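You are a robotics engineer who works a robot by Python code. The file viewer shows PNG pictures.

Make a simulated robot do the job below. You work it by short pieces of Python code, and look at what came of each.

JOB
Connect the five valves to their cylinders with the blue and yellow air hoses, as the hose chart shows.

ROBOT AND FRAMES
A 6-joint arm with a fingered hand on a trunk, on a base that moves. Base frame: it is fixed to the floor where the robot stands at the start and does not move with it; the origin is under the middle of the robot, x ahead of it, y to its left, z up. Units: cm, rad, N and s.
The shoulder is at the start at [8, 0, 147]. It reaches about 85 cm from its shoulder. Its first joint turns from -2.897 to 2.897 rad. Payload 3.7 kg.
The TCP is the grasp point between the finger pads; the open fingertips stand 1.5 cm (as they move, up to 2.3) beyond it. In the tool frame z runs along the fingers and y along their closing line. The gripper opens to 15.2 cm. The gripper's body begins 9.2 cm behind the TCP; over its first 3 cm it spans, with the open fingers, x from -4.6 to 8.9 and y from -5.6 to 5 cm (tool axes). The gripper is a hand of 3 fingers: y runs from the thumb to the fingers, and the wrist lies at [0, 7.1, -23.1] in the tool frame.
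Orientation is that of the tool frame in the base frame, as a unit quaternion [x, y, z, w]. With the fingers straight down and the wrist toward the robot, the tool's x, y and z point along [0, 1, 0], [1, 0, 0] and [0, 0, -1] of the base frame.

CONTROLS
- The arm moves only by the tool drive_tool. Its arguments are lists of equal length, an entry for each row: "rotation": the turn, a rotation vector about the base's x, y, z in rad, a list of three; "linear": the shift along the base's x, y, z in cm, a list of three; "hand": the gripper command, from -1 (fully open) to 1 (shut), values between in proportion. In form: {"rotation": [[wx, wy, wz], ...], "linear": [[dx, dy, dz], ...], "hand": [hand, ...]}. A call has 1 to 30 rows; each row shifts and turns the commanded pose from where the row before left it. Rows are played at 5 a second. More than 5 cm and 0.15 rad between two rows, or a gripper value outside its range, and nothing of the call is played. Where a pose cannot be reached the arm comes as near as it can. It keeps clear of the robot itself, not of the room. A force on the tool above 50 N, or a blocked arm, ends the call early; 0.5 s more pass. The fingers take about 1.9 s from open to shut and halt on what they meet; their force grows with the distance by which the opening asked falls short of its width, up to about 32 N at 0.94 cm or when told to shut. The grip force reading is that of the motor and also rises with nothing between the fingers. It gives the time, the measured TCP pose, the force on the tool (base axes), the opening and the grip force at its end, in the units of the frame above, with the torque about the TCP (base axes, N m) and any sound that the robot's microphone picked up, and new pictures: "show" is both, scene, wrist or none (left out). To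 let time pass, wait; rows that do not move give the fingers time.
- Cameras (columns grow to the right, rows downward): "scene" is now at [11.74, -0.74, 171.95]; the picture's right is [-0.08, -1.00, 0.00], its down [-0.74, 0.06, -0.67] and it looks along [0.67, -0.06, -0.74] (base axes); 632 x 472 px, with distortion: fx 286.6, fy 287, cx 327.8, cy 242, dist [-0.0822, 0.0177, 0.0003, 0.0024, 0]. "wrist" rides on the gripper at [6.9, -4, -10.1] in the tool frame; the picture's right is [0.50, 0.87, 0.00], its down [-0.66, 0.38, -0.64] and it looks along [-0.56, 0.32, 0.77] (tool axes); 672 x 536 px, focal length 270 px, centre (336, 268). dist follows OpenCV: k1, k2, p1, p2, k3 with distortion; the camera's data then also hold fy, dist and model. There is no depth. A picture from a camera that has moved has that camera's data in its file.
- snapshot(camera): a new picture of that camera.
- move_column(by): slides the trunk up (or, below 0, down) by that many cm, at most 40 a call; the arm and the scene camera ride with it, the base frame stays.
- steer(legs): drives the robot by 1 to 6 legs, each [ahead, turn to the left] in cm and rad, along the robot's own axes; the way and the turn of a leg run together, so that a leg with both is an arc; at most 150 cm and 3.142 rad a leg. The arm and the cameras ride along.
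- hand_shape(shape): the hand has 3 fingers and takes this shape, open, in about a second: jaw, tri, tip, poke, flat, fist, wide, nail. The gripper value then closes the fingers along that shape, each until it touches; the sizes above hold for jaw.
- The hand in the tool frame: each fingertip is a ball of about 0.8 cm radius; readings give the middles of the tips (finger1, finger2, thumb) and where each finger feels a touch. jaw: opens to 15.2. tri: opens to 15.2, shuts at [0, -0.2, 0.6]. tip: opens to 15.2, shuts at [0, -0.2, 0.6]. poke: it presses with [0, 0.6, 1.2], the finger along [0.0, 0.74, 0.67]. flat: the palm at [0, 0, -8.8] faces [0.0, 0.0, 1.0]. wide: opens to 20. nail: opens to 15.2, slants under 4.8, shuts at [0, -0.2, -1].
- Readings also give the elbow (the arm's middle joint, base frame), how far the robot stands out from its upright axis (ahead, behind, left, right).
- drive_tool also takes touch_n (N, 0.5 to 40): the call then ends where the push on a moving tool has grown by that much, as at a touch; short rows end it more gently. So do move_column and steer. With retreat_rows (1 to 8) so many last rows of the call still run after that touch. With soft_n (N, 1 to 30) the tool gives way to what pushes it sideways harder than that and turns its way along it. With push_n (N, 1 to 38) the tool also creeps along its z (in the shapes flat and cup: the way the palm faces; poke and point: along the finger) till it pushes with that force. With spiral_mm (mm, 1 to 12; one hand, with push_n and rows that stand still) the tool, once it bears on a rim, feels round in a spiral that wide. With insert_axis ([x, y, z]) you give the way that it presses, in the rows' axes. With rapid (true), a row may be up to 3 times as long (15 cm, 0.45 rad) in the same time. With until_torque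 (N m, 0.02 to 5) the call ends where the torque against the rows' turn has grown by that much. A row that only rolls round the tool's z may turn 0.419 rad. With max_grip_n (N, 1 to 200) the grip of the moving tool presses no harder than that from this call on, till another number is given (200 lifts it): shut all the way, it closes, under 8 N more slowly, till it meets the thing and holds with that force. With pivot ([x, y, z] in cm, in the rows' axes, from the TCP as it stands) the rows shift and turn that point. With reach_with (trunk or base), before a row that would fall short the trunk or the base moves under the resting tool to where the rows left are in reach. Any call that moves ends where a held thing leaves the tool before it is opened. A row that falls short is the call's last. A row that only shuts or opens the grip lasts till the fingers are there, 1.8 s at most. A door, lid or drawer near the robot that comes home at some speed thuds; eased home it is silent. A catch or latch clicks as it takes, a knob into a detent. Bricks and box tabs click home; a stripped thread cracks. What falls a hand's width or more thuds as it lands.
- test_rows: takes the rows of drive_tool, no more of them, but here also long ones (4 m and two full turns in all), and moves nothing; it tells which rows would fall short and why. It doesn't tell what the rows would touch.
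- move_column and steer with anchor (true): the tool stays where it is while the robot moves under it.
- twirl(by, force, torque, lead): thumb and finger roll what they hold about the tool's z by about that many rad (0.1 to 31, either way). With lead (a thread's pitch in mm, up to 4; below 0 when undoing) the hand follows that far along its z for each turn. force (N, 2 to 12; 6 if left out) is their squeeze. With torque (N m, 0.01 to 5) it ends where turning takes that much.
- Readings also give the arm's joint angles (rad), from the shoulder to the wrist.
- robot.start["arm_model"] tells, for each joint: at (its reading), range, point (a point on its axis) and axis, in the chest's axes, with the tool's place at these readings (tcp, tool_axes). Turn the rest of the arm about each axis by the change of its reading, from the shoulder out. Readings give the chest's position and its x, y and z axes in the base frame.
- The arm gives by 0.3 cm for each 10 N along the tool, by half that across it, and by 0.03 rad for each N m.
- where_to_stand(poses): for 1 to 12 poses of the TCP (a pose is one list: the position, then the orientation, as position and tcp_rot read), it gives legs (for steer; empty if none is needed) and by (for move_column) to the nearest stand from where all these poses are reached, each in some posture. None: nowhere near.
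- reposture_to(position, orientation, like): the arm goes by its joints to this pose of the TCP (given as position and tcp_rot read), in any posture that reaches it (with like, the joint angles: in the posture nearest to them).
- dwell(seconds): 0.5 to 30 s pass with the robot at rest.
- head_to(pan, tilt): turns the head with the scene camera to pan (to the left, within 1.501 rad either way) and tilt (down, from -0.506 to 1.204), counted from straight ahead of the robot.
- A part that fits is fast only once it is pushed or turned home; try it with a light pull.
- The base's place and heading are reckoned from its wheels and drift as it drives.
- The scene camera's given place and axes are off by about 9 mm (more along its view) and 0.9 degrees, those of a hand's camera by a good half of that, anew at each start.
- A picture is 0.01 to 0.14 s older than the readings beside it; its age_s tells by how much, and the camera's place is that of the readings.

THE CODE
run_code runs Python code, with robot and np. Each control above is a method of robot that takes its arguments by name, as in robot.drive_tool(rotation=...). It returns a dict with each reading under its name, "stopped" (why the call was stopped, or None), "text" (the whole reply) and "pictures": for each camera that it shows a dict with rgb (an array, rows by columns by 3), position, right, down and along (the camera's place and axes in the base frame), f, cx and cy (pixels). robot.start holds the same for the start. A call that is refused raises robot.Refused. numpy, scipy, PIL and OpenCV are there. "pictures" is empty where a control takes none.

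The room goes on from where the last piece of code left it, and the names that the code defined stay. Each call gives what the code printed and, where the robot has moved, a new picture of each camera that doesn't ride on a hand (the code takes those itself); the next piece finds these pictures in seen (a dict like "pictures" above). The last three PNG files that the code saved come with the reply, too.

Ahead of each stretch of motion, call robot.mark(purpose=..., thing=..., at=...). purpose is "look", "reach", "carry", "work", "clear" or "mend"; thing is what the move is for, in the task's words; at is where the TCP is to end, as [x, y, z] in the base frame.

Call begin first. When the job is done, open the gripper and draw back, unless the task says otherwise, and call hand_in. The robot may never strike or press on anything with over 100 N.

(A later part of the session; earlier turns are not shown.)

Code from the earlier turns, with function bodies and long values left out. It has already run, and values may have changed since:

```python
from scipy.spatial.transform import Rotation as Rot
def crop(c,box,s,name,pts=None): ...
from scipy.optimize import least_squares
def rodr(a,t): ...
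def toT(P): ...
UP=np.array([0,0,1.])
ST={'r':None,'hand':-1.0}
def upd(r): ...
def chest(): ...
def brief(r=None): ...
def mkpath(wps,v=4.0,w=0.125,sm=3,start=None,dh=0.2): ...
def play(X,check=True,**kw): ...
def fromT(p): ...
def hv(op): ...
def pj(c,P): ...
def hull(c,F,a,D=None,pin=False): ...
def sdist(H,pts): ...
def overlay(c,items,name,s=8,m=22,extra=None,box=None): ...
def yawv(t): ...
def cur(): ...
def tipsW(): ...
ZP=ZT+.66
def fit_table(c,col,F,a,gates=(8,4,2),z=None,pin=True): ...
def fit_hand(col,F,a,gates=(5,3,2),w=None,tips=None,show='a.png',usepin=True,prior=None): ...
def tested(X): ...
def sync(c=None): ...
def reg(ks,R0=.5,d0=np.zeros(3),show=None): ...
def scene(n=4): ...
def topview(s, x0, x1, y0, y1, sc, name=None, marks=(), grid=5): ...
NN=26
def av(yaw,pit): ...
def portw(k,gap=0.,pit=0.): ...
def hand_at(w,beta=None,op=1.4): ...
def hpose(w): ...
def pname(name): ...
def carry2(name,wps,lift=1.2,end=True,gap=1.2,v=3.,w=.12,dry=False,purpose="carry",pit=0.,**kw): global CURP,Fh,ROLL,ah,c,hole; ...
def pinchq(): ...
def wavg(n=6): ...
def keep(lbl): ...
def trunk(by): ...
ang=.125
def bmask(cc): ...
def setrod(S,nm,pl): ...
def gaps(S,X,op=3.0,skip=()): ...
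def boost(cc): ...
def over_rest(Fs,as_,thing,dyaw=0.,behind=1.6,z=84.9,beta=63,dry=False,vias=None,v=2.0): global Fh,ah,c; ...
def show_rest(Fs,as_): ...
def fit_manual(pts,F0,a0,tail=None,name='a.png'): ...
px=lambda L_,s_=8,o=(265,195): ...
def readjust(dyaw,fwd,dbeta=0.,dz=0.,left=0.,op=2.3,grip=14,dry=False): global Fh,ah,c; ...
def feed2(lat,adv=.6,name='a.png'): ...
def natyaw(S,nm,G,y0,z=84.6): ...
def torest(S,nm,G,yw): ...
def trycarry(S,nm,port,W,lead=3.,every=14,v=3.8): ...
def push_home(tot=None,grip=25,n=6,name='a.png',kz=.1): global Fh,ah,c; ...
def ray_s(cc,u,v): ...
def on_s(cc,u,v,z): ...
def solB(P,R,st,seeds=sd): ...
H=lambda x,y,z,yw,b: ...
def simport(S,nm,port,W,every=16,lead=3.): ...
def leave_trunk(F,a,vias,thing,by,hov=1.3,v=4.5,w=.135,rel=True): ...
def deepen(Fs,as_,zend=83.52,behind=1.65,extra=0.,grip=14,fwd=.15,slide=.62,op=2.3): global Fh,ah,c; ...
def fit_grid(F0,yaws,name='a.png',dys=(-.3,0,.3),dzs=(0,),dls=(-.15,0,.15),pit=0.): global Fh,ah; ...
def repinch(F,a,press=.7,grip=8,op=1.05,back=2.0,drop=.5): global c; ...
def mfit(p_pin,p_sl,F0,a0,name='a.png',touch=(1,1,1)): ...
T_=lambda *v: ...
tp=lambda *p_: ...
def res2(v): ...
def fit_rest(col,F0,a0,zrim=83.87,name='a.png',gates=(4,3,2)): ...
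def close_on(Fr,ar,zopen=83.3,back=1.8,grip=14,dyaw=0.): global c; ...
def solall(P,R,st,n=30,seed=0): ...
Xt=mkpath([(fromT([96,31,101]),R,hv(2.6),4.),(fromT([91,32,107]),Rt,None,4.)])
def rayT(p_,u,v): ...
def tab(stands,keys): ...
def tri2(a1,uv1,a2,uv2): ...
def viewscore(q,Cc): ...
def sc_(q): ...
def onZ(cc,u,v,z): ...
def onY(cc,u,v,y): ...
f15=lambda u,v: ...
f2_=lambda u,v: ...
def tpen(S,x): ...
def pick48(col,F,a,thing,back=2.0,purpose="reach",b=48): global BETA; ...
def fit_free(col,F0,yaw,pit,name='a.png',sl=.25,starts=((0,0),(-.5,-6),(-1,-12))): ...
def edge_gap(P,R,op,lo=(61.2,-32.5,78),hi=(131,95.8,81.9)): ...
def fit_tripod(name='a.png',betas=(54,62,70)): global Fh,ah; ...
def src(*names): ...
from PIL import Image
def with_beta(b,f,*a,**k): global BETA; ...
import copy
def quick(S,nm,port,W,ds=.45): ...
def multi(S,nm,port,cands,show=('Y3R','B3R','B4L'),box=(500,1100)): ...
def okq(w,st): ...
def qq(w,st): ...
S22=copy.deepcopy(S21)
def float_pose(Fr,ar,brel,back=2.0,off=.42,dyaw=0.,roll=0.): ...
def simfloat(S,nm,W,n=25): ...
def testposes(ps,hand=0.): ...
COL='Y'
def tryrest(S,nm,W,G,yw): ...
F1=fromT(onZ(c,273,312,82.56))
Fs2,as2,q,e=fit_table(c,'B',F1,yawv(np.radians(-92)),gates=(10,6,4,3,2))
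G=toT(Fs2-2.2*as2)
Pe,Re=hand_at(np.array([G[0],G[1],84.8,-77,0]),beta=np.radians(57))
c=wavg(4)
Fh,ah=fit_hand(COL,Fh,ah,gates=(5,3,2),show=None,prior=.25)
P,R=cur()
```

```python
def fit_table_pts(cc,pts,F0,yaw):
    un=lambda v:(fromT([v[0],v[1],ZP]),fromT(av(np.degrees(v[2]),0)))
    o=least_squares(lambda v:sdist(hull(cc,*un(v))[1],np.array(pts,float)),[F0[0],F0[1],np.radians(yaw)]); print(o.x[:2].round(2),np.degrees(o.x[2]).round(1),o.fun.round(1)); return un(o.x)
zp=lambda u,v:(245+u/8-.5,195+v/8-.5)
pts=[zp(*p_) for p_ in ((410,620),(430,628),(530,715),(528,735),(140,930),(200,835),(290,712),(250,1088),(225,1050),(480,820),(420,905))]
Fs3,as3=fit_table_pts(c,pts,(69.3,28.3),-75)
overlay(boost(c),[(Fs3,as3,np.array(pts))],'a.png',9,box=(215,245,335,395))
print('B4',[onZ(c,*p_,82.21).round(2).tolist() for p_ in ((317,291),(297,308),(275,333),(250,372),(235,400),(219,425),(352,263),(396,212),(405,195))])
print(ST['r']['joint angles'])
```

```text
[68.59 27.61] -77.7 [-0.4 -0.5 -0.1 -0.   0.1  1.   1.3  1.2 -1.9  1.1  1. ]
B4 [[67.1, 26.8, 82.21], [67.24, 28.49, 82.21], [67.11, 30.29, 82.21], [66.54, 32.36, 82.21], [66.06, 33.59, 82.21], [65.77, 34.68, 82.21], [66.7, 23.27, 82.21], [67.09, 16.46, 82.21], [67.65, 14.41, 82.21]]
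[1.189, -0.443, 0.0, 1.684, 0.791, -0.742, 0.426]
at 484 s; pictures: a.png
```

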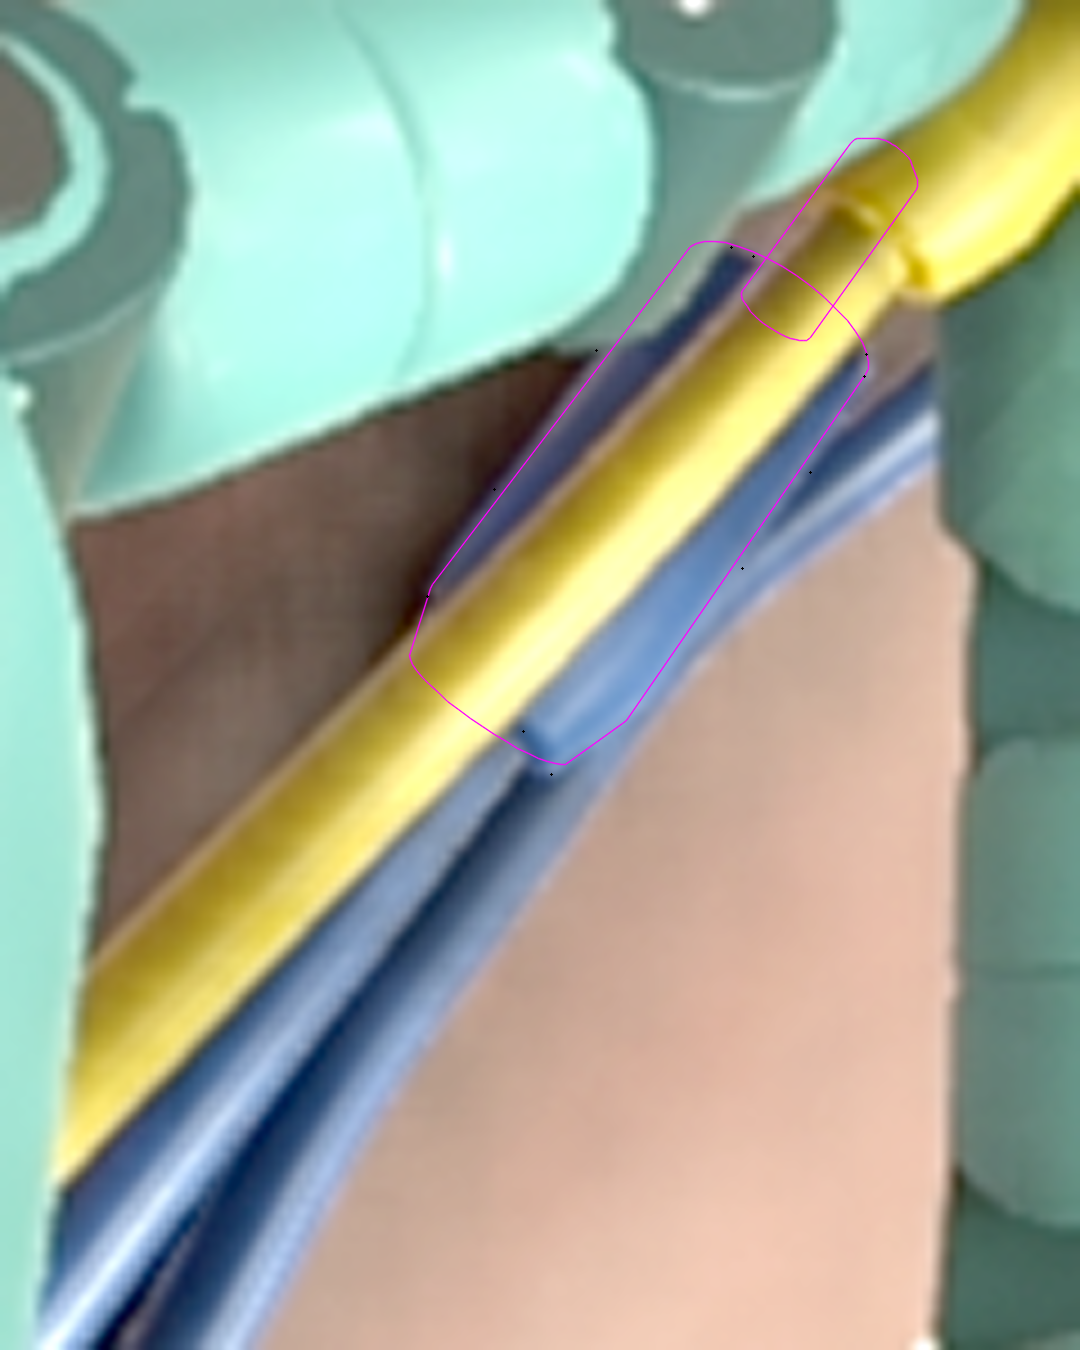

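```python
P,R=cur(); rim=P+R@(Fh-2.86*ah); tg=Fs3-1.35*as3; d=tg-rim; d[2]=-.1
R1=rodr(UP,np.radians(-2))@R; P1=rim+d-R1@(Fh-2.86*ah)
r=play(tested(mkpath([(P1,R1,None,.7)],w=.1,sm=1))); brief(); c=wavg(4)
Fh,ah=fit_hand(COL,Fh,ah,gates=(5,3,2),show=None,prior=.25); pinchq(); show_rest(Fs3,as3)
P,R=cur(); print('rear rim',toT(P+R@(Fh-2.86*ah)))
Image.fromarray(boost(c)['rgb']).save('b.png')
```

```text
t 484.7 stop None P [73.06, 11.9, 85.66] F [0.7, -1.0, -0.2] w 1.3 ff 3.8 q [1.19, -0.482, 0.0, 1.705, 0.778, -0.707, 0.449] chest z 145.45
   fingertips [[0.96, 0.46, 0.4], [-1.35, 0.82, 0.6], [0.01, -1.5, 0.61]]
   touch [None, [-1.19, 0.23, 0.63], [-0.43, -1.0, 0.72]]
   joints allow a turn about the tool's z of [1.222, -4.363]
inhand F [0.24 0.27 2.33] a [0.52 0.35 0.78] beta 51.3 lat -2.2 d [1.78 1.37 1.36] back [1.06 1.98 2.07] n 43 26 rms 0.28
d23 2.69 offset(touch) -0.16 offset(fit) -0.23 top 1.06 False
pinch [68.42 28.24 84.48] [-81.15   5.53] rest is left by 0.04 behind its front 0.65 tips z [84.72 84.7 ]
rear rim [68.3  28.98 84.41]
at 485 s; pictures: scene, a.png, b.png
```

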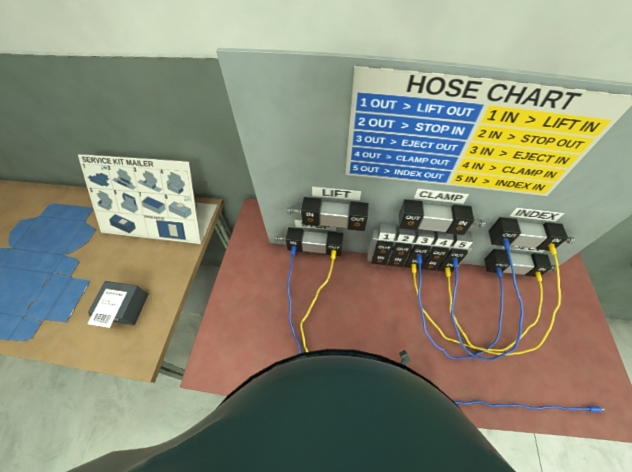

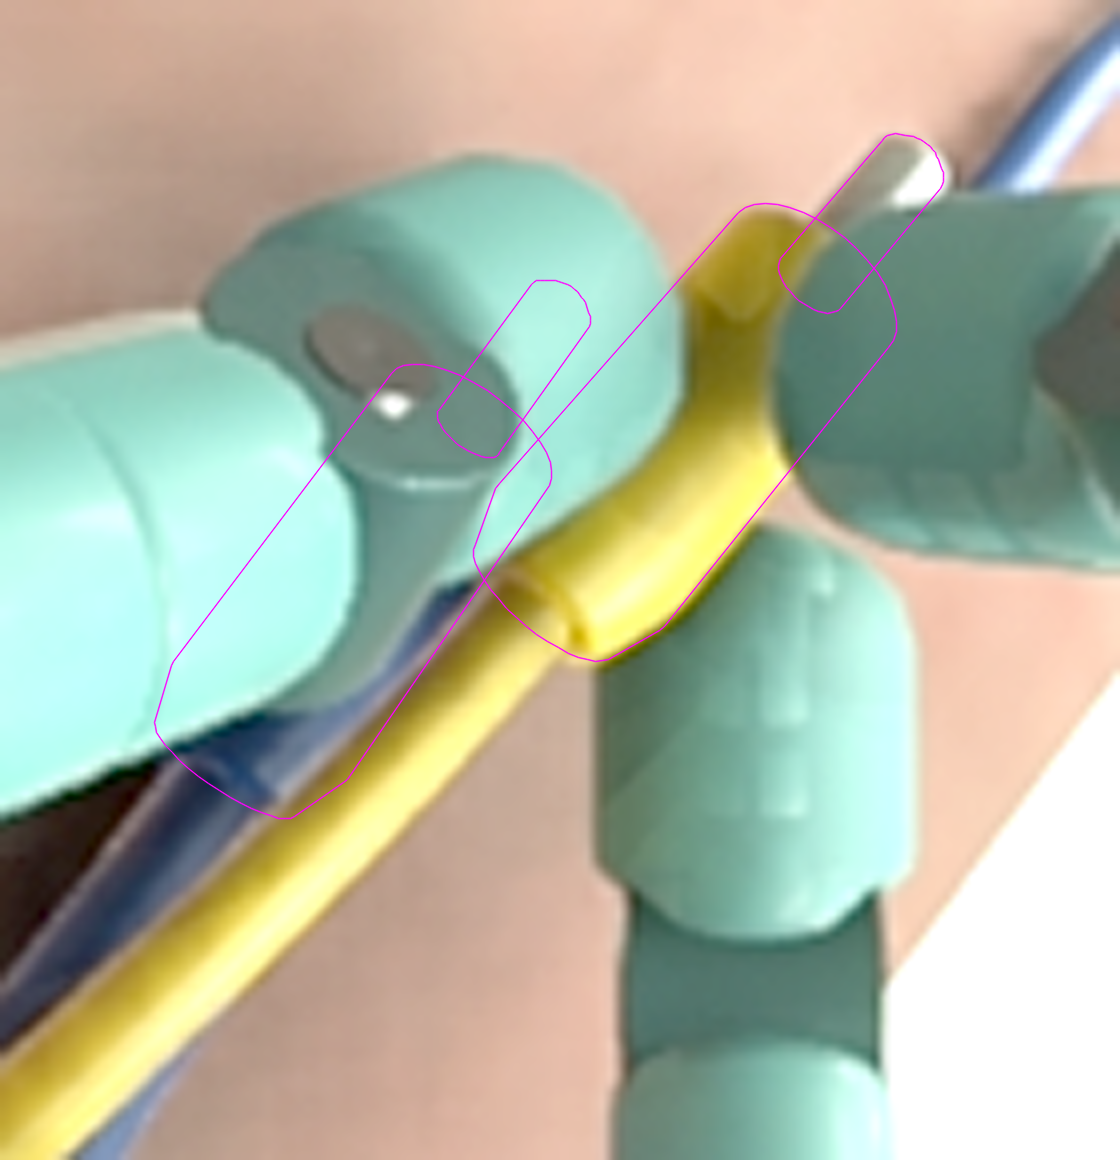

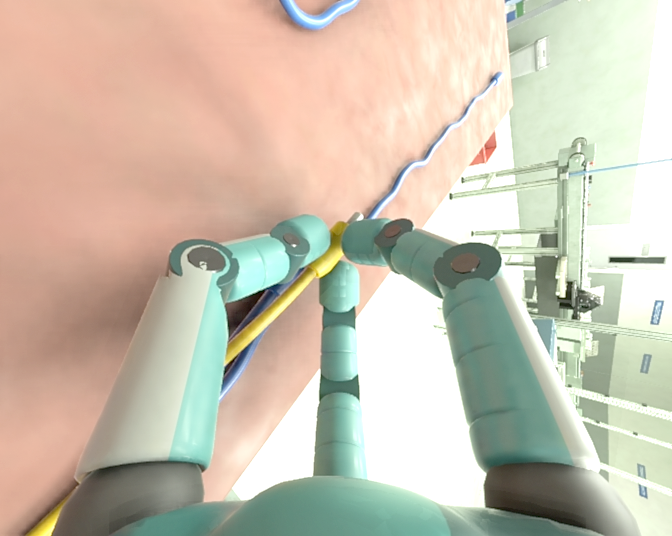

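```python
P,R=cur(); Fw,aw=P+R@Fh,R@ah; l_=np.cross(UP,as3)
robot.mark(purpose="work",thing="the yellow plug for 2 IN: deeper grip on its rest",at=(P-1.4*UP).tolist())
lin=[(.08*l_-.3*UP).tolist(),[0,0,-.25],[0,0,-.1],[0,0,-.2],[0,0,-.15],[0,0,0]]
r=upd(robot.drive_tool(rotation=[[0,0,0]]*6,linear=lin,hand=[ST['hand']]*2+[hv(2.15)]*4)); ST['hand']=hv(2.15); brief(); c=wavg(4)
print('tips',toT(tipsW()).round(2).tolist())
Fr,ar=fit_rest('Y',Fw-.6*UP,aw)
```

```text
t 486.4 stop None P [73.14, 11.85, 84.87] F [-0.4, -0.1, 0.4] w 1.96 ff 0.2 q [1.183, -0.469, 0.0, 1.662, 0.801, -0.681, 0.421] chest z 145.45
   fingertips [[1.51, 0.93, 0.62], [-1.7, 0.97, 0.61], [0.04, -1.9, 0.64]]
   joints allow a turn about the tool's z of [1.047, -4.712]
tips [[68.83, 26.82, 85.97], [66.92, 27.99, 83.67], [70.22, 28.57, 83.69]]
plug [68.58 25.84 84.16] [-80.63   5.83] left of the tips by -0.39 back 2.44 hand yaw -79.1 72 16
at 486 s; pictures: scene, a.png
```

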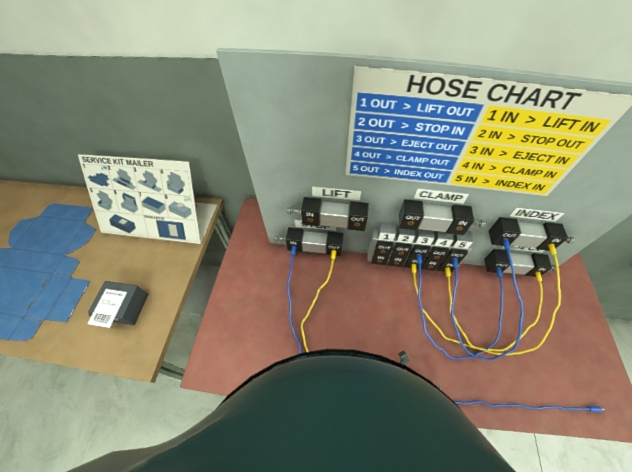

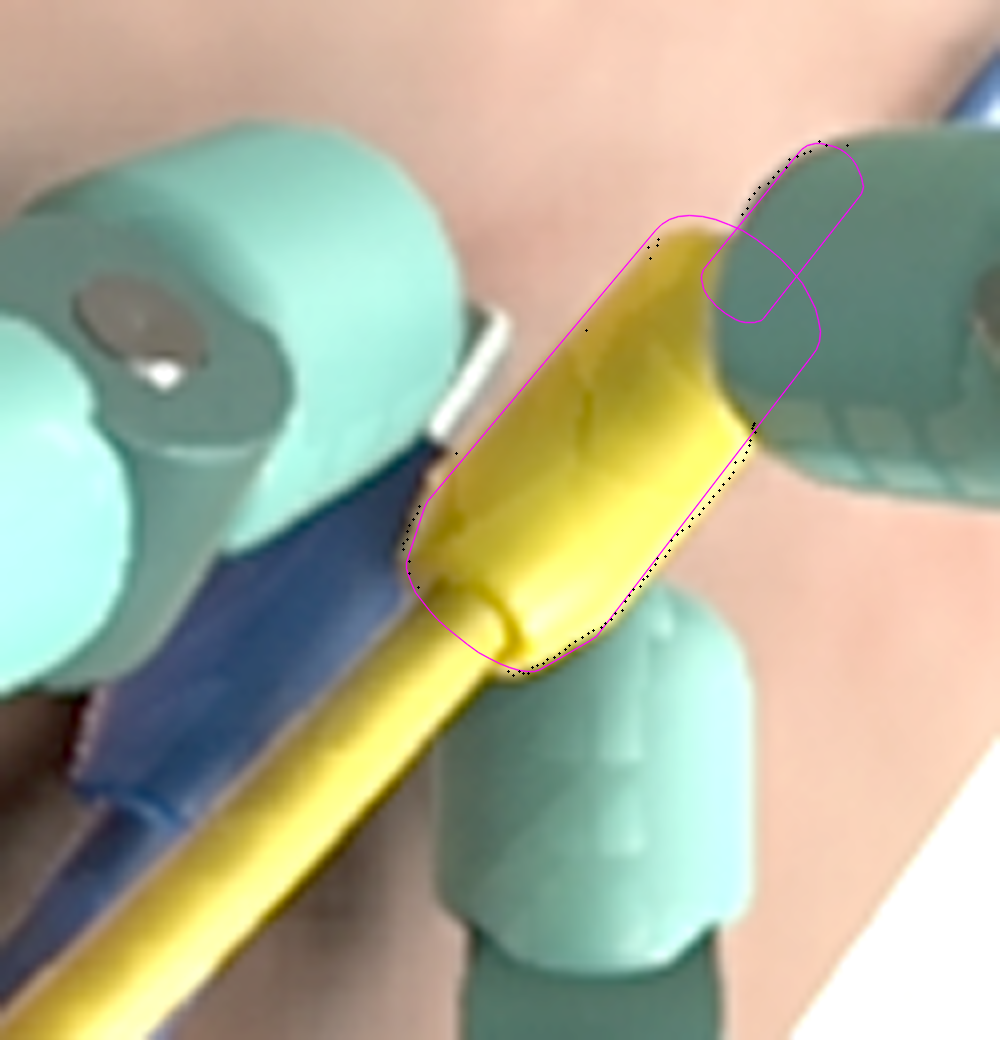

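```python
zq=lambda u,v:(265+u/8-.5,195+v/8-.5)
psl=np.array([zq(*p_) for p_ in ((690,228),(665,236),(590,322),(460,455),(408,520),(404,560),(430,600),(512,678),(560,660),(600,632),(660,560),(710,492),(755,430))])
P,R=cur(); Fm,am=mfit([],psl,R.T@(Fr-P),R.T@ar,touch=(0,.6,0))
print('rim',toT(P+R@(Fm-2.86*am)),'crest there',toT(Fs3+((P+R@(Fm-2.86*am)-Fs3)@as3)*as3))
overlay(boost(c),[(P+R@Fm,R@am),(Fs3,as3)],'a.png',8,box=(265,195,390,325))
```

```text
F [0.34 0.85 2.38] a [0.51 0.37 0.78] beta 51.0 lat -3.7 d [1.99 1.29 2.08] back [0.74 2.37 2.52] [-0.2 -0.1 -0.4  0.5  1.1 -0.1 -1.4  0.8  0.3  0.4  0.4 -0.1 -0.7  0.   0.1  0. ]
world [68.48 25.83 84.12] [-82.74   5.79] pinch [68.23 27.81 83.92]
rim [68.12 28.66 83.83] crest there [68.35 28.71 82.56]
at 486 s; pictures: a.png
```

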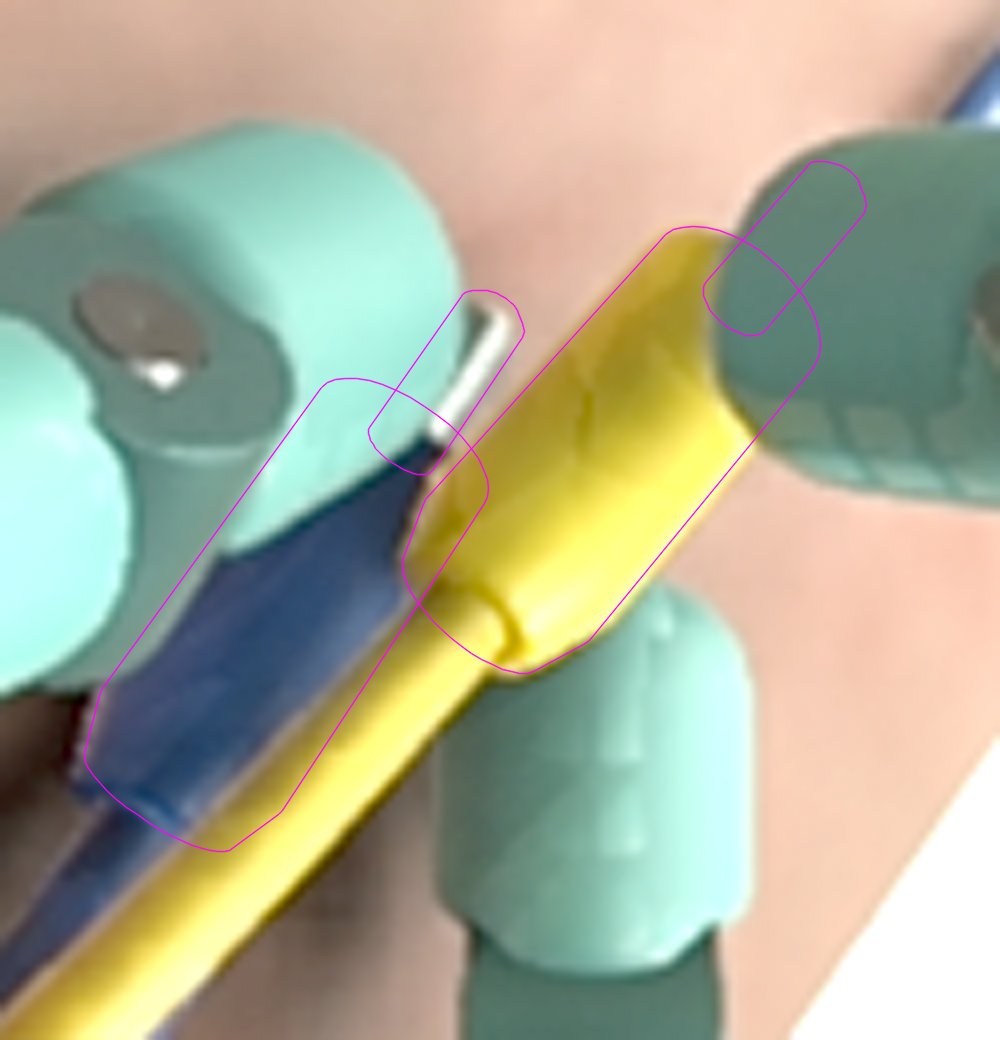

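```python
ah_=fromT(av(-81,0)); l_=np.cross(UP,ah_)
lin=[(.3*ah_-.12*UP).tolist(),(.15*ah_-.15*UP).tolist(),(-.1*UP-.08*l_).tolist()]+[[0,0,0]]*4
r=upd(robot.drive_tool(rotation=[[0,0,0]]*7,linear=lin,hand=[ST['hand']]*4+[1.]*3,max_grip_n=14)); ST['hand']=1.; brief(); c=wavg(4)
fit_tripod(); keep('tripod'); print('tips',toT(tipsW()).round(2).tolist())
Image.fromarray(boost(c)['rgb']).save('b.png')
```

```text
t 488.5 stop None P [73.06, 11.58, 84.28] F [-1.2, 0.1, 1.2] w 1.08 ff 10.3 q [1.199, -0.452, 0.0, 1.632, 0.82, -0.682, 0.389] chest z 145.45
   mean force [-0.29, 0.31, 1.4]
   fingertips [[1.11, 0.61, 0.61], [-1.24, 0.75, 0.57], [0.0, -1.2, 0.66]]
   touch [[0.64, 0.42, 0.76], [-0.79, 0.4, 0.49], [-0.21, -0.65, 0.49]]
   joints allow a turn about the tool's z of [1.222, -4.712]
inhand F [0.21 0.41 1.81] a [0.2  0.21 0.96] beta 73.9 lat -4.5 d [1.2  1.33 1.33] back [0.93 1.41 1.48] n 49 9 rms 0.22
d23 2.31 offset(touch) 0.18 offset(fit) 0.66 top 1.27 True
world [68.64 26.14 83.64] [-83.79 -16.91]
tips [[68.82, 26.71, 85.04], [67.32, 27.55, 83.42], [69.62, 27.86, 83.44]]
at 489 s; pictures: scene, a.png, b.png
```

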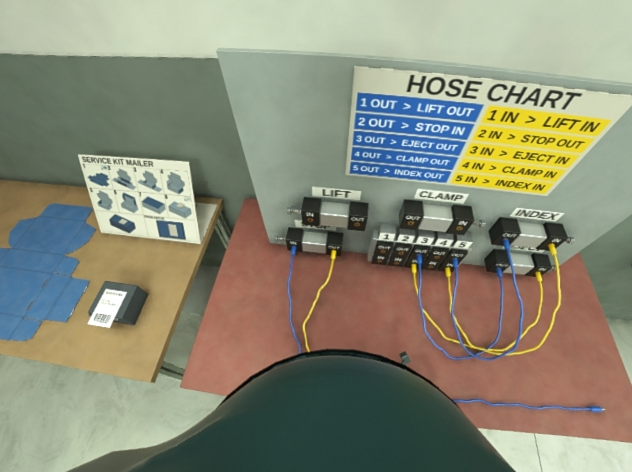

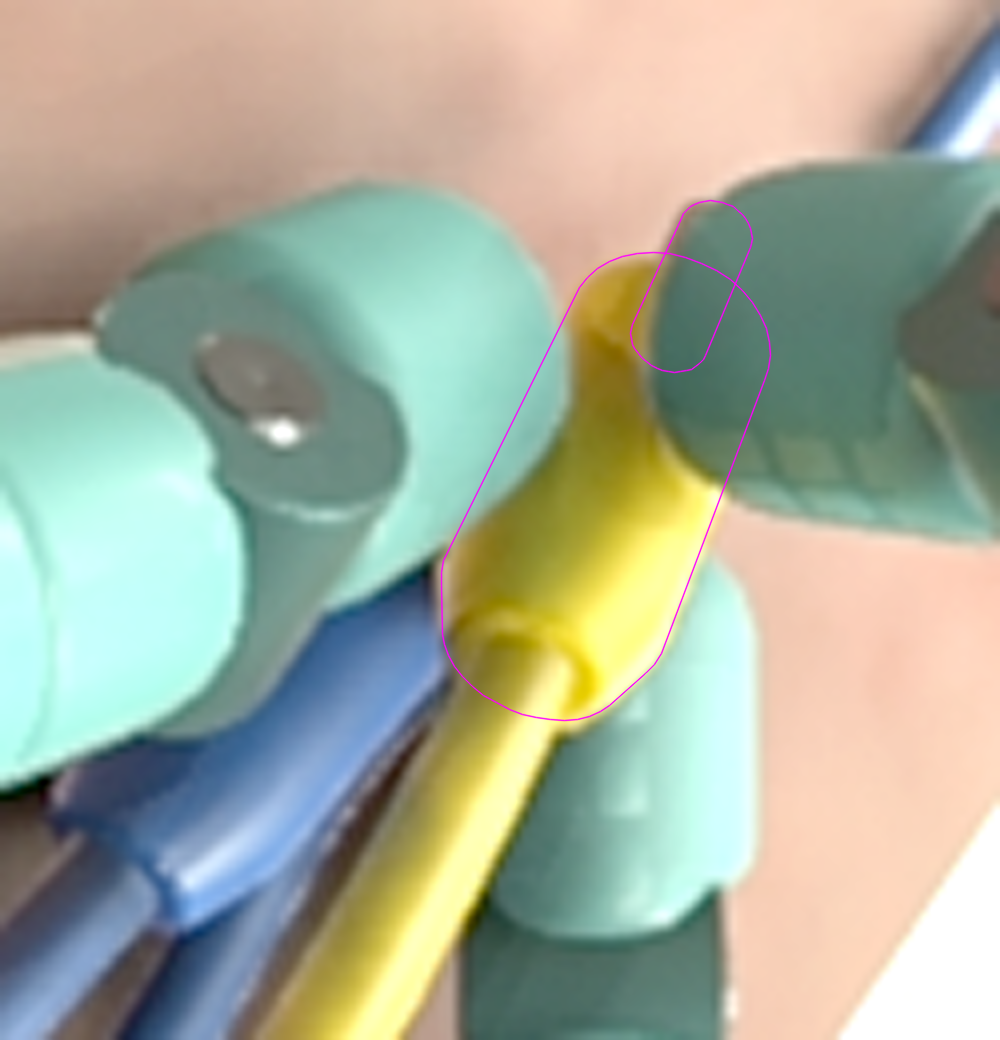

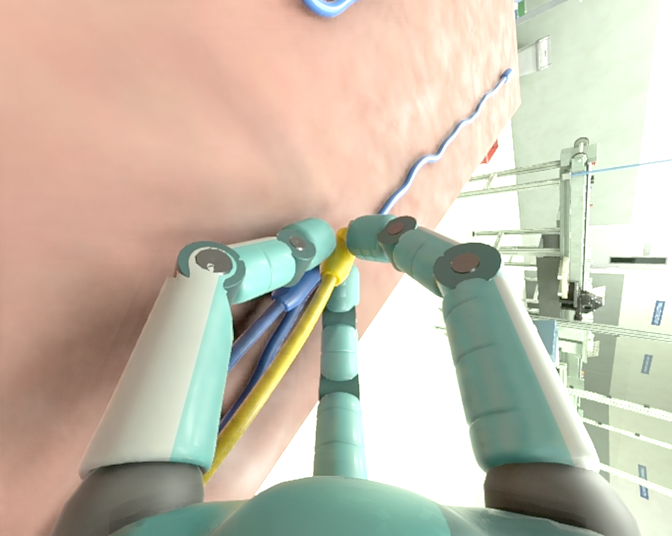

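```python
s=scene()
S23=copy.deepcopy(S22)
setrod(S23,'B3',[tuple(S22.x[S22.names.index('B3')*NN]),(103.6,70.4,89.2),(98,70.4,88.2),(90,69.5,85.3),(83,66.5,83),(76,61.5),(70.5,54),(67.6,45.5),(67.0,37),(67.5,32.5),(68.0,30.4,82.56),(68.6,27.6,82.56)])
setrod(S23,'Y3',[tuple(S22.x[S22.names.index('Y3')*NN]),(103.6,57.5,89.3),(98,58.6,88.4),(90,61.5,85.6),(83,63.5,83.2),(76,61.3,82.8),(70.5,54.5,82.85),(67.2,46,82.85),(66.8,37,83.5),(68.0,31,84.4),(68.35,28.9,84.3),(68.64,26.14,83.7)])
setrod(S23,'B4',[(67.0,52.2,82.56),(66.3,49.3,82.56),(65.5,42),(65.8,35),(67.1,30),(67.0,24),(67.3,15),(67.4,5),(67.7,-5),(68.1,-17.5,82.56),(68.3,-20.4,82.56)])
crop(s,(220,200,632,440),3.5,'b.png',pj(s,np.array([fromT(p_) for p_ in S23.x])))
S23.clamp('Y3R',toT(P+R@Fh),toT(R@ah)); S23.draw('a.png')
```

```text
B3 len 70.3
Y3 len 70.9
B4 len 73.0
at 489 s; pictures: b.png, a.png
```

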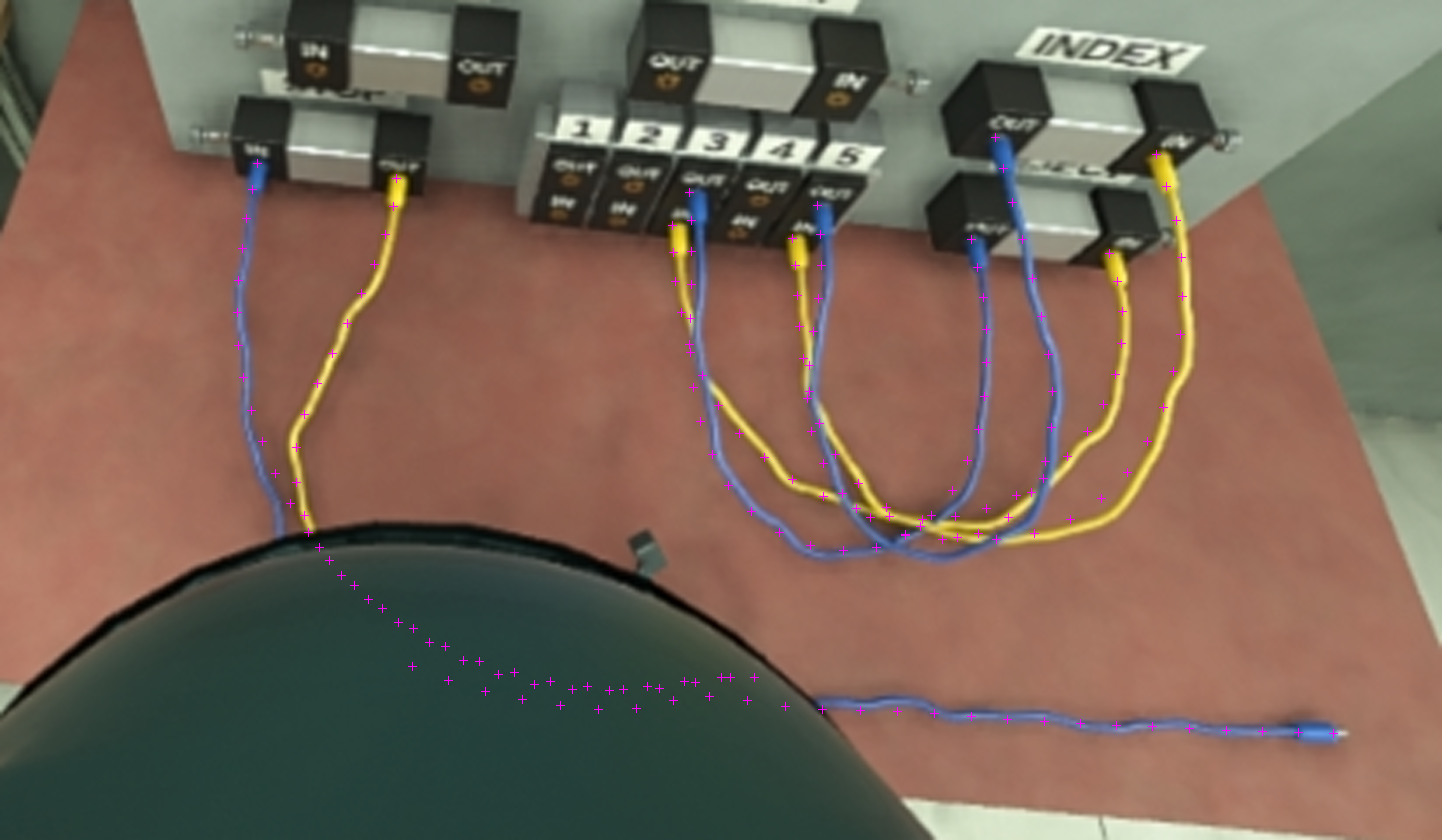

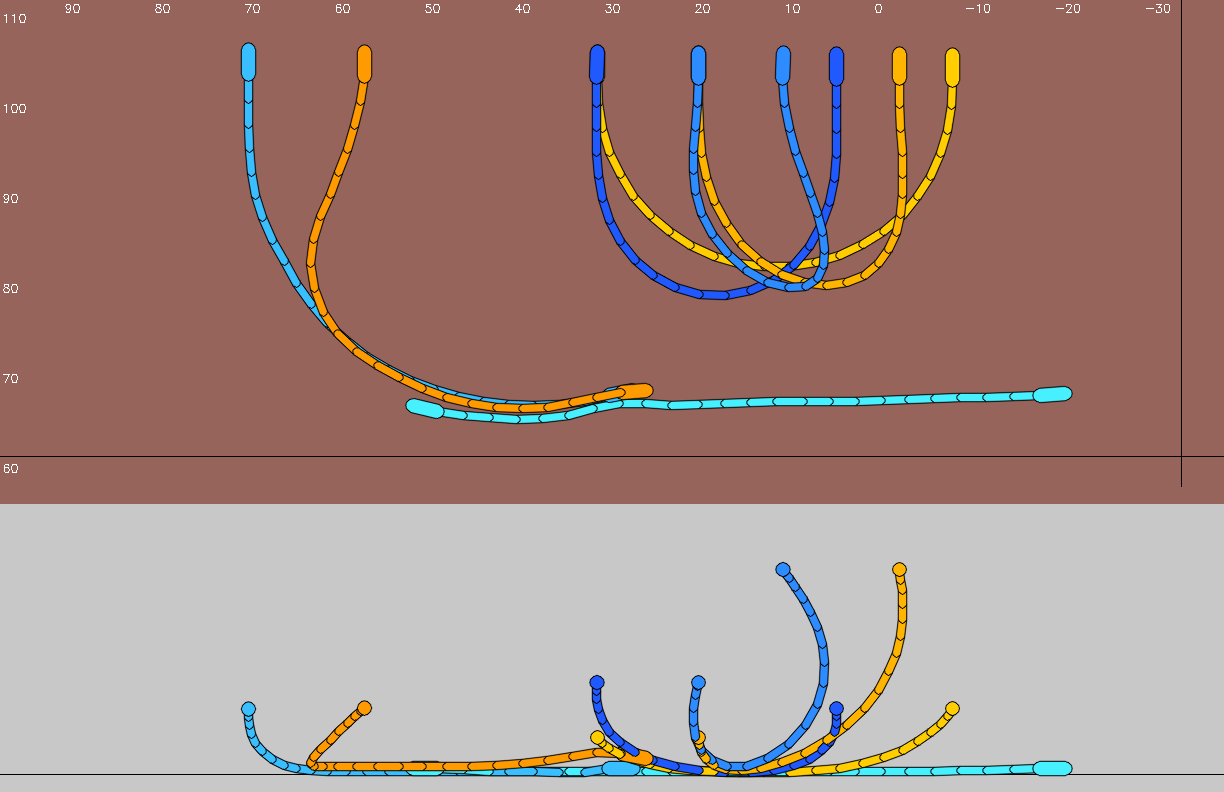

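```python
W=[(71,23.5,88,-76,-15),(79,20,93,-58,-13),(89,24,96,-36,-10),(96,33,96.5,-15,-6),(98,39.5,93,-2,-2),(98.8,39,88.5,0,0)]
print([qq(w,(47.2,54.2,145.4)) for w in W],qq(portw('2IN',-1.3),(47.2,54.2,145.4)),solB(*hpose(portw('2IN',-1.3)),(47.2,54.2,145.4)),solB(*hpose(portw('2IN',-1.3)),(47.2,54.2,139)))
S24,o=simport(S23,'Y3R','2IN',W,every=14); S24.draw('a.png',o[:,:3])
carry2('2IN',W+[portw('2IN',3.,1)],lift=1.8,v=3.5,gap=2.4,dry=True)
Xt=mkpath([(*hpose(w),None,3.5) for w in W+[portw('2IN',3,1),portw('2IN',-1.3)]]); print(gaps(S23,Xt,op=1.2,skip=('Y3',))); tested(Xt)
```

```text
['-0.35/-0.95', '-0.15/-1.24', '-0.01/-1.41', '0.04/-1.49', '0.08/-1.46', '0.21/-1.36']    --     None [ 0.72  0.32  0.92  1.08 -1.35 -0.47]
   x    y    z  yaw pit | axial left up  Mnose Myaw gap_mm
[[ 69  28  84 -84 -12 -20 -16 -46 276  61   5]
 [ 70  25  87 -79 -14   9  -9 -32 278  48  38]
 [ 73  23  89 -72 -15   7  -8 -36 329  22  70]
 [ 76  21  91 -65 -14   7  -7 -37 354   5  77]
 [ 79  20  93 -57 -13   8  -6 -38 373  -5  85]
 [ 83  22  94 -49 -12   8  -9 -36 366  22  85]
 [ 87  23  95 -41 -11   6  -9 -37 369  23  85]
 [ 90  25  96 -33  -9   7 -12 -34 349  56  75]
 [ 93  29  96 -25  -8   7 -15 -30 315 103  54]
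 [ 95  32  96 -17  -6   5 -17 -29 292 126  47]
 [ 97  35  95 -10  -4   6 -21 -25 244 177  36]
 [ 98  39  93  -3  -2   8 -26 -22 190 225  44]
 [ 99  39  89   0   0  11 -27 -24 173 228  21]
 [100  37  86   0   1  -3 -20 -28 154 122   6]
 [103  37  86   0   0 -12 -13 -30 167  60   4]]
gap at home [np.float64(0.5), np.float64(0.5)]
{'B3R': [67.0, 26.0, 83.0, -89.0], 'B4L': [66.0, 52.0, 83.0, 89.0], 'B4R': [68.0, -20.0, 83.0, -88.0]}
[[  1.21  -0.45   1.62   0.84  -0.68   0.36   0.    68.56  27.88  84.11  29.81   0.64]
 [  1.21  -0.46   1.65   0.81  -0.7    0.39   0.    68.56  27.88  84.8   29.81   1.33]
 [  1.25  -0.45   1.7    0.81  -0.79   0.38   0.    69.21  26.75  86.4   29.55   2.94]
 [  1.31  -0.33   1.71   0.85  -1.     0.28   0.    72.7   23.05  89.03  27.75   5.55]
 [  1.26  -0.2    1.71   0.86  -1.2    0.25   0.    78.08  20.88  92.23  24.55   8.76]
 [  1.17  -0.1    1.69   0.88  -1.33   0.2    0.    84.01  21.88  94.56  20.64  11.1 ]
 [  1.05  -0.03   1.64   0.91  -1.42   0.12   0.    89.62  25.18  95.98  15.02  12.48]
 [  0.94   0.01   1.59   0.95  -1.47   0.01   0.    94.06  30.31  96.47  10.52  12.84]
 [  0.83   0.04   1.46   0.99  -1.48  -0.17   0.    97.06  35.99  95.05   7.51  11.19]
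 [  0.79   0.14   1.1    1.05  -1.4   -0.48   0.    98.67  38.83  90.48   5.92   6.37]
 [  0.79   0.37   0.55   1.13  -1.27  -0.79   0.   100.22  37.65  86.65   4.38   2.47]
 [  0.78   0.44   0.4    1.15  -1.23  -0.87   0.   100.61  37.34  86.26   4.     2.08]]
[ 0.   0.7  2.1  4.3  6.4  7.2  7.8  7.8  7.4  6.9  5.9  4.3  3.5  2.7  2.2  1.4  1.4  0.9  0.1 -0. ]
would fall short: row 18, 19 (row 18: the arm is stretched; short by 1.1 cm and 0.0 rad; the last pose is in reach with the trunk moved by -10.0 cm; with reach_with the robot looks for a place from which the rows are in reach)
fingertips at the last pose, as now bent (base frame): [[111.0, 12.4, 87.3], [110.3, 11.3, 85.4], [110.7, 13.5, 85.6]]
Traceback (most recent call last):
  File "code398", line 5, in <module>
    Xt=mkpath([(*hpose(w),None,3.5) for w in W+[portw('2IN',3,1),portw('2IN',-1.3)]]); print(gaps(S23,Xt,op=1.2,skip=('Y3',))); tested(Xt)
                                                                                                                                ~~~~~~^^^^
  File "code78", line 7, in tested
    if 'every row is in reach' not in t: print(t); raise Exception('rows fall short')
                                                   ^^^^^^^^^^^^^^^^^^^^^^^^^^^^^^^^^^
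Exception: rows fall short
at 489 s; pictures: scene, a.png
```

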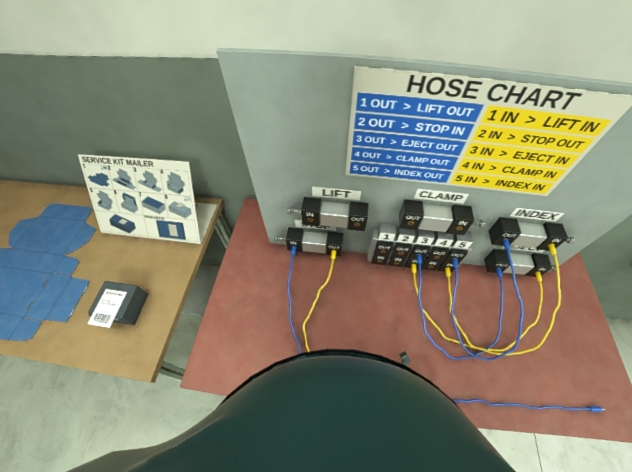

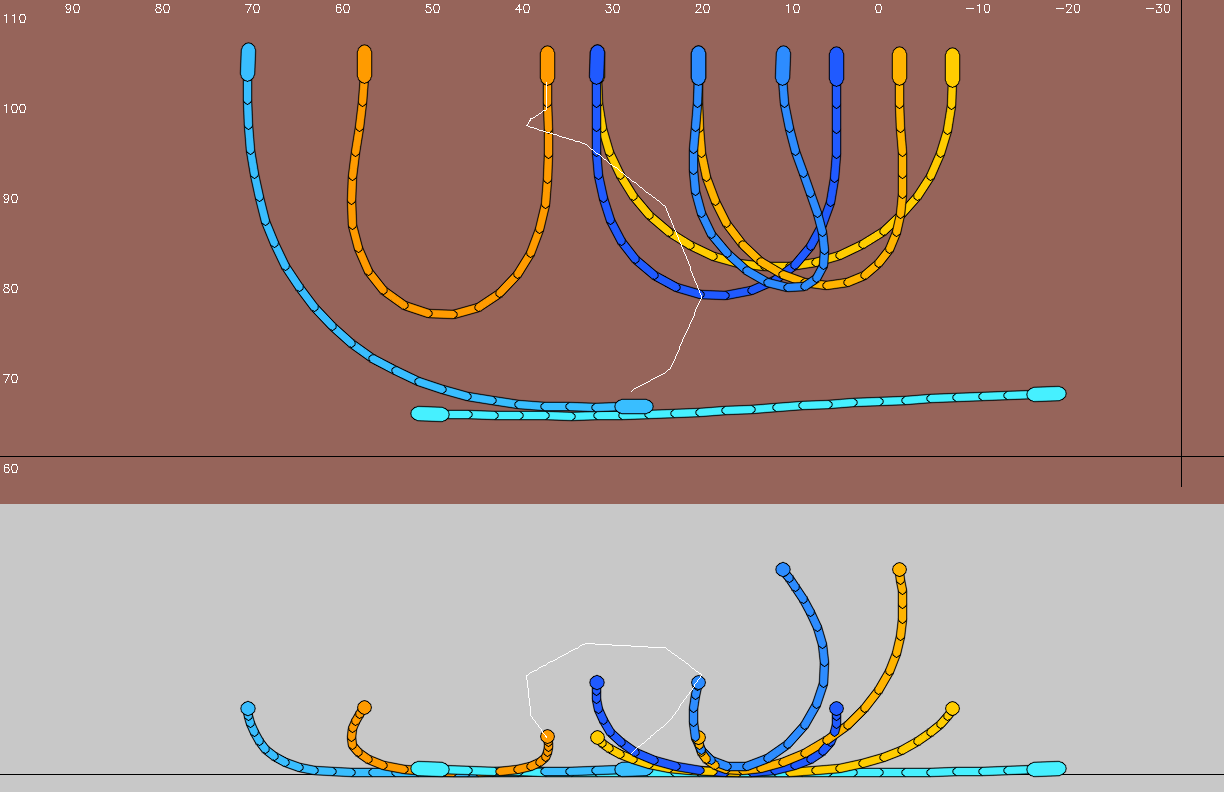

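```python
W=[(72,24.5,88,-72,-15),(81,24.5,93,-52,-13),(91,31,96,-26,-8),(97.6,39.6,96,-2,-1)]
print([qq(w,(47.2,54.2,145.4)) for w in W])
S24,o=simport(S23,'Y3R','2IN',W+[(97.6,39.6,89,-2,-1)],every=40)
ok=carry2('2IN',W,lift=1.8,v=3.6,end=False)
if ok:
    s=scene(); topview(s,55,110,-10,80,14,'b.png'); Image.fromarray(boost(c)['rgb']).save('w.png'); pinchq()
```

```text
['-0.35/-1.00', '-0.21/-1.26', '-0.09/-1.43', '0.04/-1.52']
   x    y    z  yaw pit | axial left up  Mnose Myaw gap_mm
[[ 69  28  84 -83 -12 -16 -19 -45 275  68   5]
 [ 77  24  91 -61 -14   7  -9 -36 344  24  68]
 [ 87  29  95 -36 -10   6 -13 -33 335  66  61]
 [ 95  37  96 -10  -3  -2 -16 -30 267 103  54]
 [ 98  39  88  -1   0   2 -22 -27 182 144  18]
 [103  37  86   0   0 -15  -9 -31 169  22   4]]
gap at home [np.float64(0.5), np.float64(0.5)]
{'B3R': [67.0, 26.0, 83.0, -89.0], 'B4L': [66.0, 52.0, 83.0, 89.0], 'B4R': [68.0, -20.0, 83.0, -88.0]}
t 492.3 stop None P [104.17, 16.33, 96.29] F [0.0, -0.7, 0.2] w 1.09 ff 9.8 q [0.78, 0.033, 0.0, 1.48, 1.026, -1.527, -0.23] chest z 145.45
   fingertips [[1.11, 0.61, 0.61], [-1.24, 0.75, 0.57], [0.01, -1.13, 0.53]]
   touch [[0.56, 0.5, 0.79], [-0.78, 0.38, 0.43], [-0.09, -0.63, 0.48]]
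   joints allow a turn about the tool's z of [2.618, -2.443]
inhand F [0.11 0.33 1.89] a [0.18 0.15 0.97] beta 76.4 lat -2.2 d [1.3  1.26 1.25] back [1.02 1.47 1.56] n 60 9 rms 0.41
d23 2.26 offset(touch) 0.21 offset(fit) 0.54 top 1.27 True
at 492 s; pictures: scene, a.png, b.png, w.png
```

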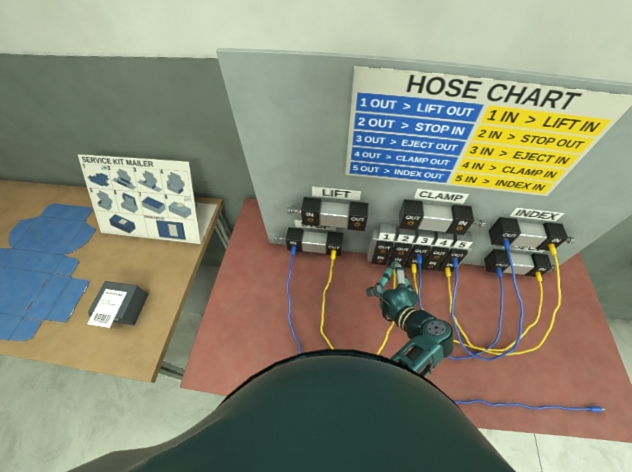

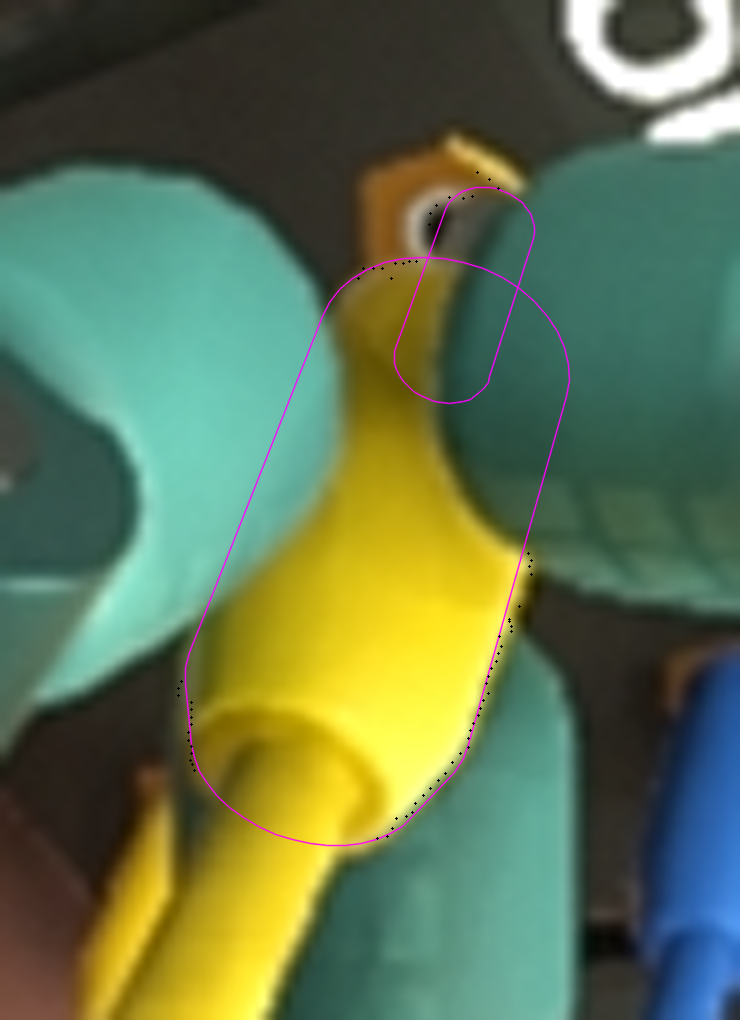

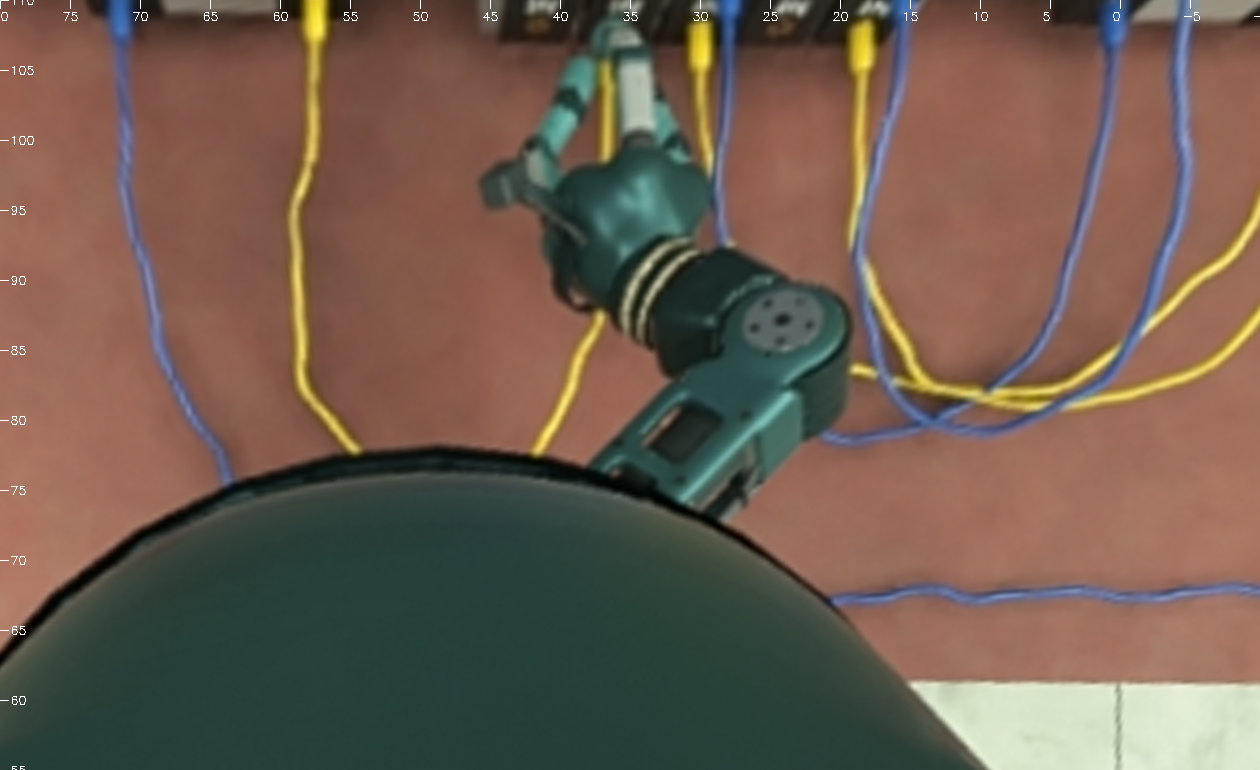

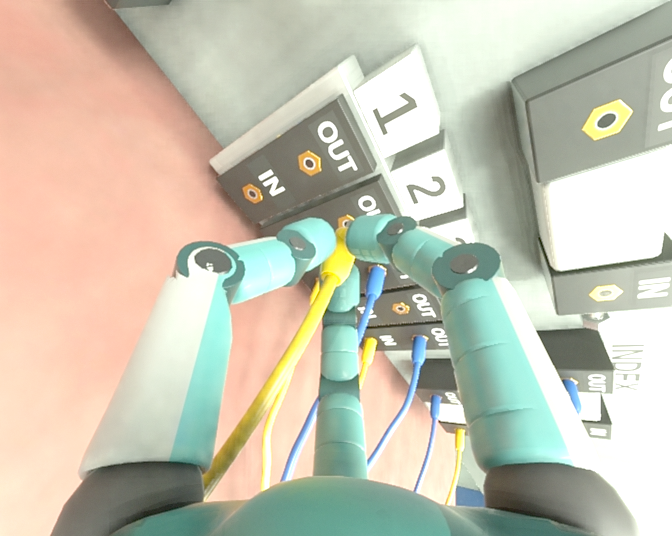

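```python
print(reg(['1IN','1OUT','CLAMP_OUT','4OUT']))
robot.mark(purpose="carry",thing=pname('2IN'),at=hpose(portw('2IN',-1.3))[0].tolist())
trunk(-7.5); C,Rb=chest(); c=sync()
carry2('2IN',[portw('2IN',3.4,1)+[0,.4,.3,0,0]],lift=0,v=1.5,gap=2.0)
```

```text
shift [ 0.32 -0.56 -0.09] res [ 0.5 -1.5 -0.6 -1.1  0.   1.   0.2  0.8]
[ 0.18 -0.62 -0.09]
t 493.8 stop None P [104.26, 16.4, 88.83] F [-0.8, -0.9, -0.3] w 1.09 ff 10.1 q [0.782, 0.035, 0.0, 1.48, 1.026, -1.531, -0.227] chest z 137.9
   fingertips [[1.11, 0.61, 0.61], [-1.24, 0.75, 0.57], [0.01, -1.13, 0.53]]
   touch [[0.62, 0.46, 0.85], [-0.84, 0.34, 0.5], [-0.02, -0.66, 0.49]]
t 495.4 stop None P [106.9, 13.38, 86.1] F [0.5, 0.1, -0.1] w 1.09 ff 9.7 q [0.768, 0.176, 0.0, 1.14, 1.091, -1.393, -0.445] chest z 137.91
   fingertips [[1.11, 0.61, 0.61], [-1.24, 0.75, 0.57], [0.01, -1.13, 0.53]]
   touch [[0.58, 0.5, 0.82], [-0.88, 0.41, 0.51], [-0.19, -0.6, 0.57]]
   joints allow a turn about the tool's z of [2.618, -2.269]
inhand F [0.15 0.36 1.88] a [0.2  0.16 0.97] beta 75.1 lat -2.2 d [1.27 1.26 1.26] back [0.99 1.48 1.57] n 66 3 rms 0.32
hole [106.16  36.6   86.04] tip-hole [-1.99  0.66  0.02] axis [ 1.   -0.    0.03]
d23 2.26 offset(touch) 0.11 offset(fit) 0.57 top 1.27 True
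at 496 s; pictures: scene, a.png
```

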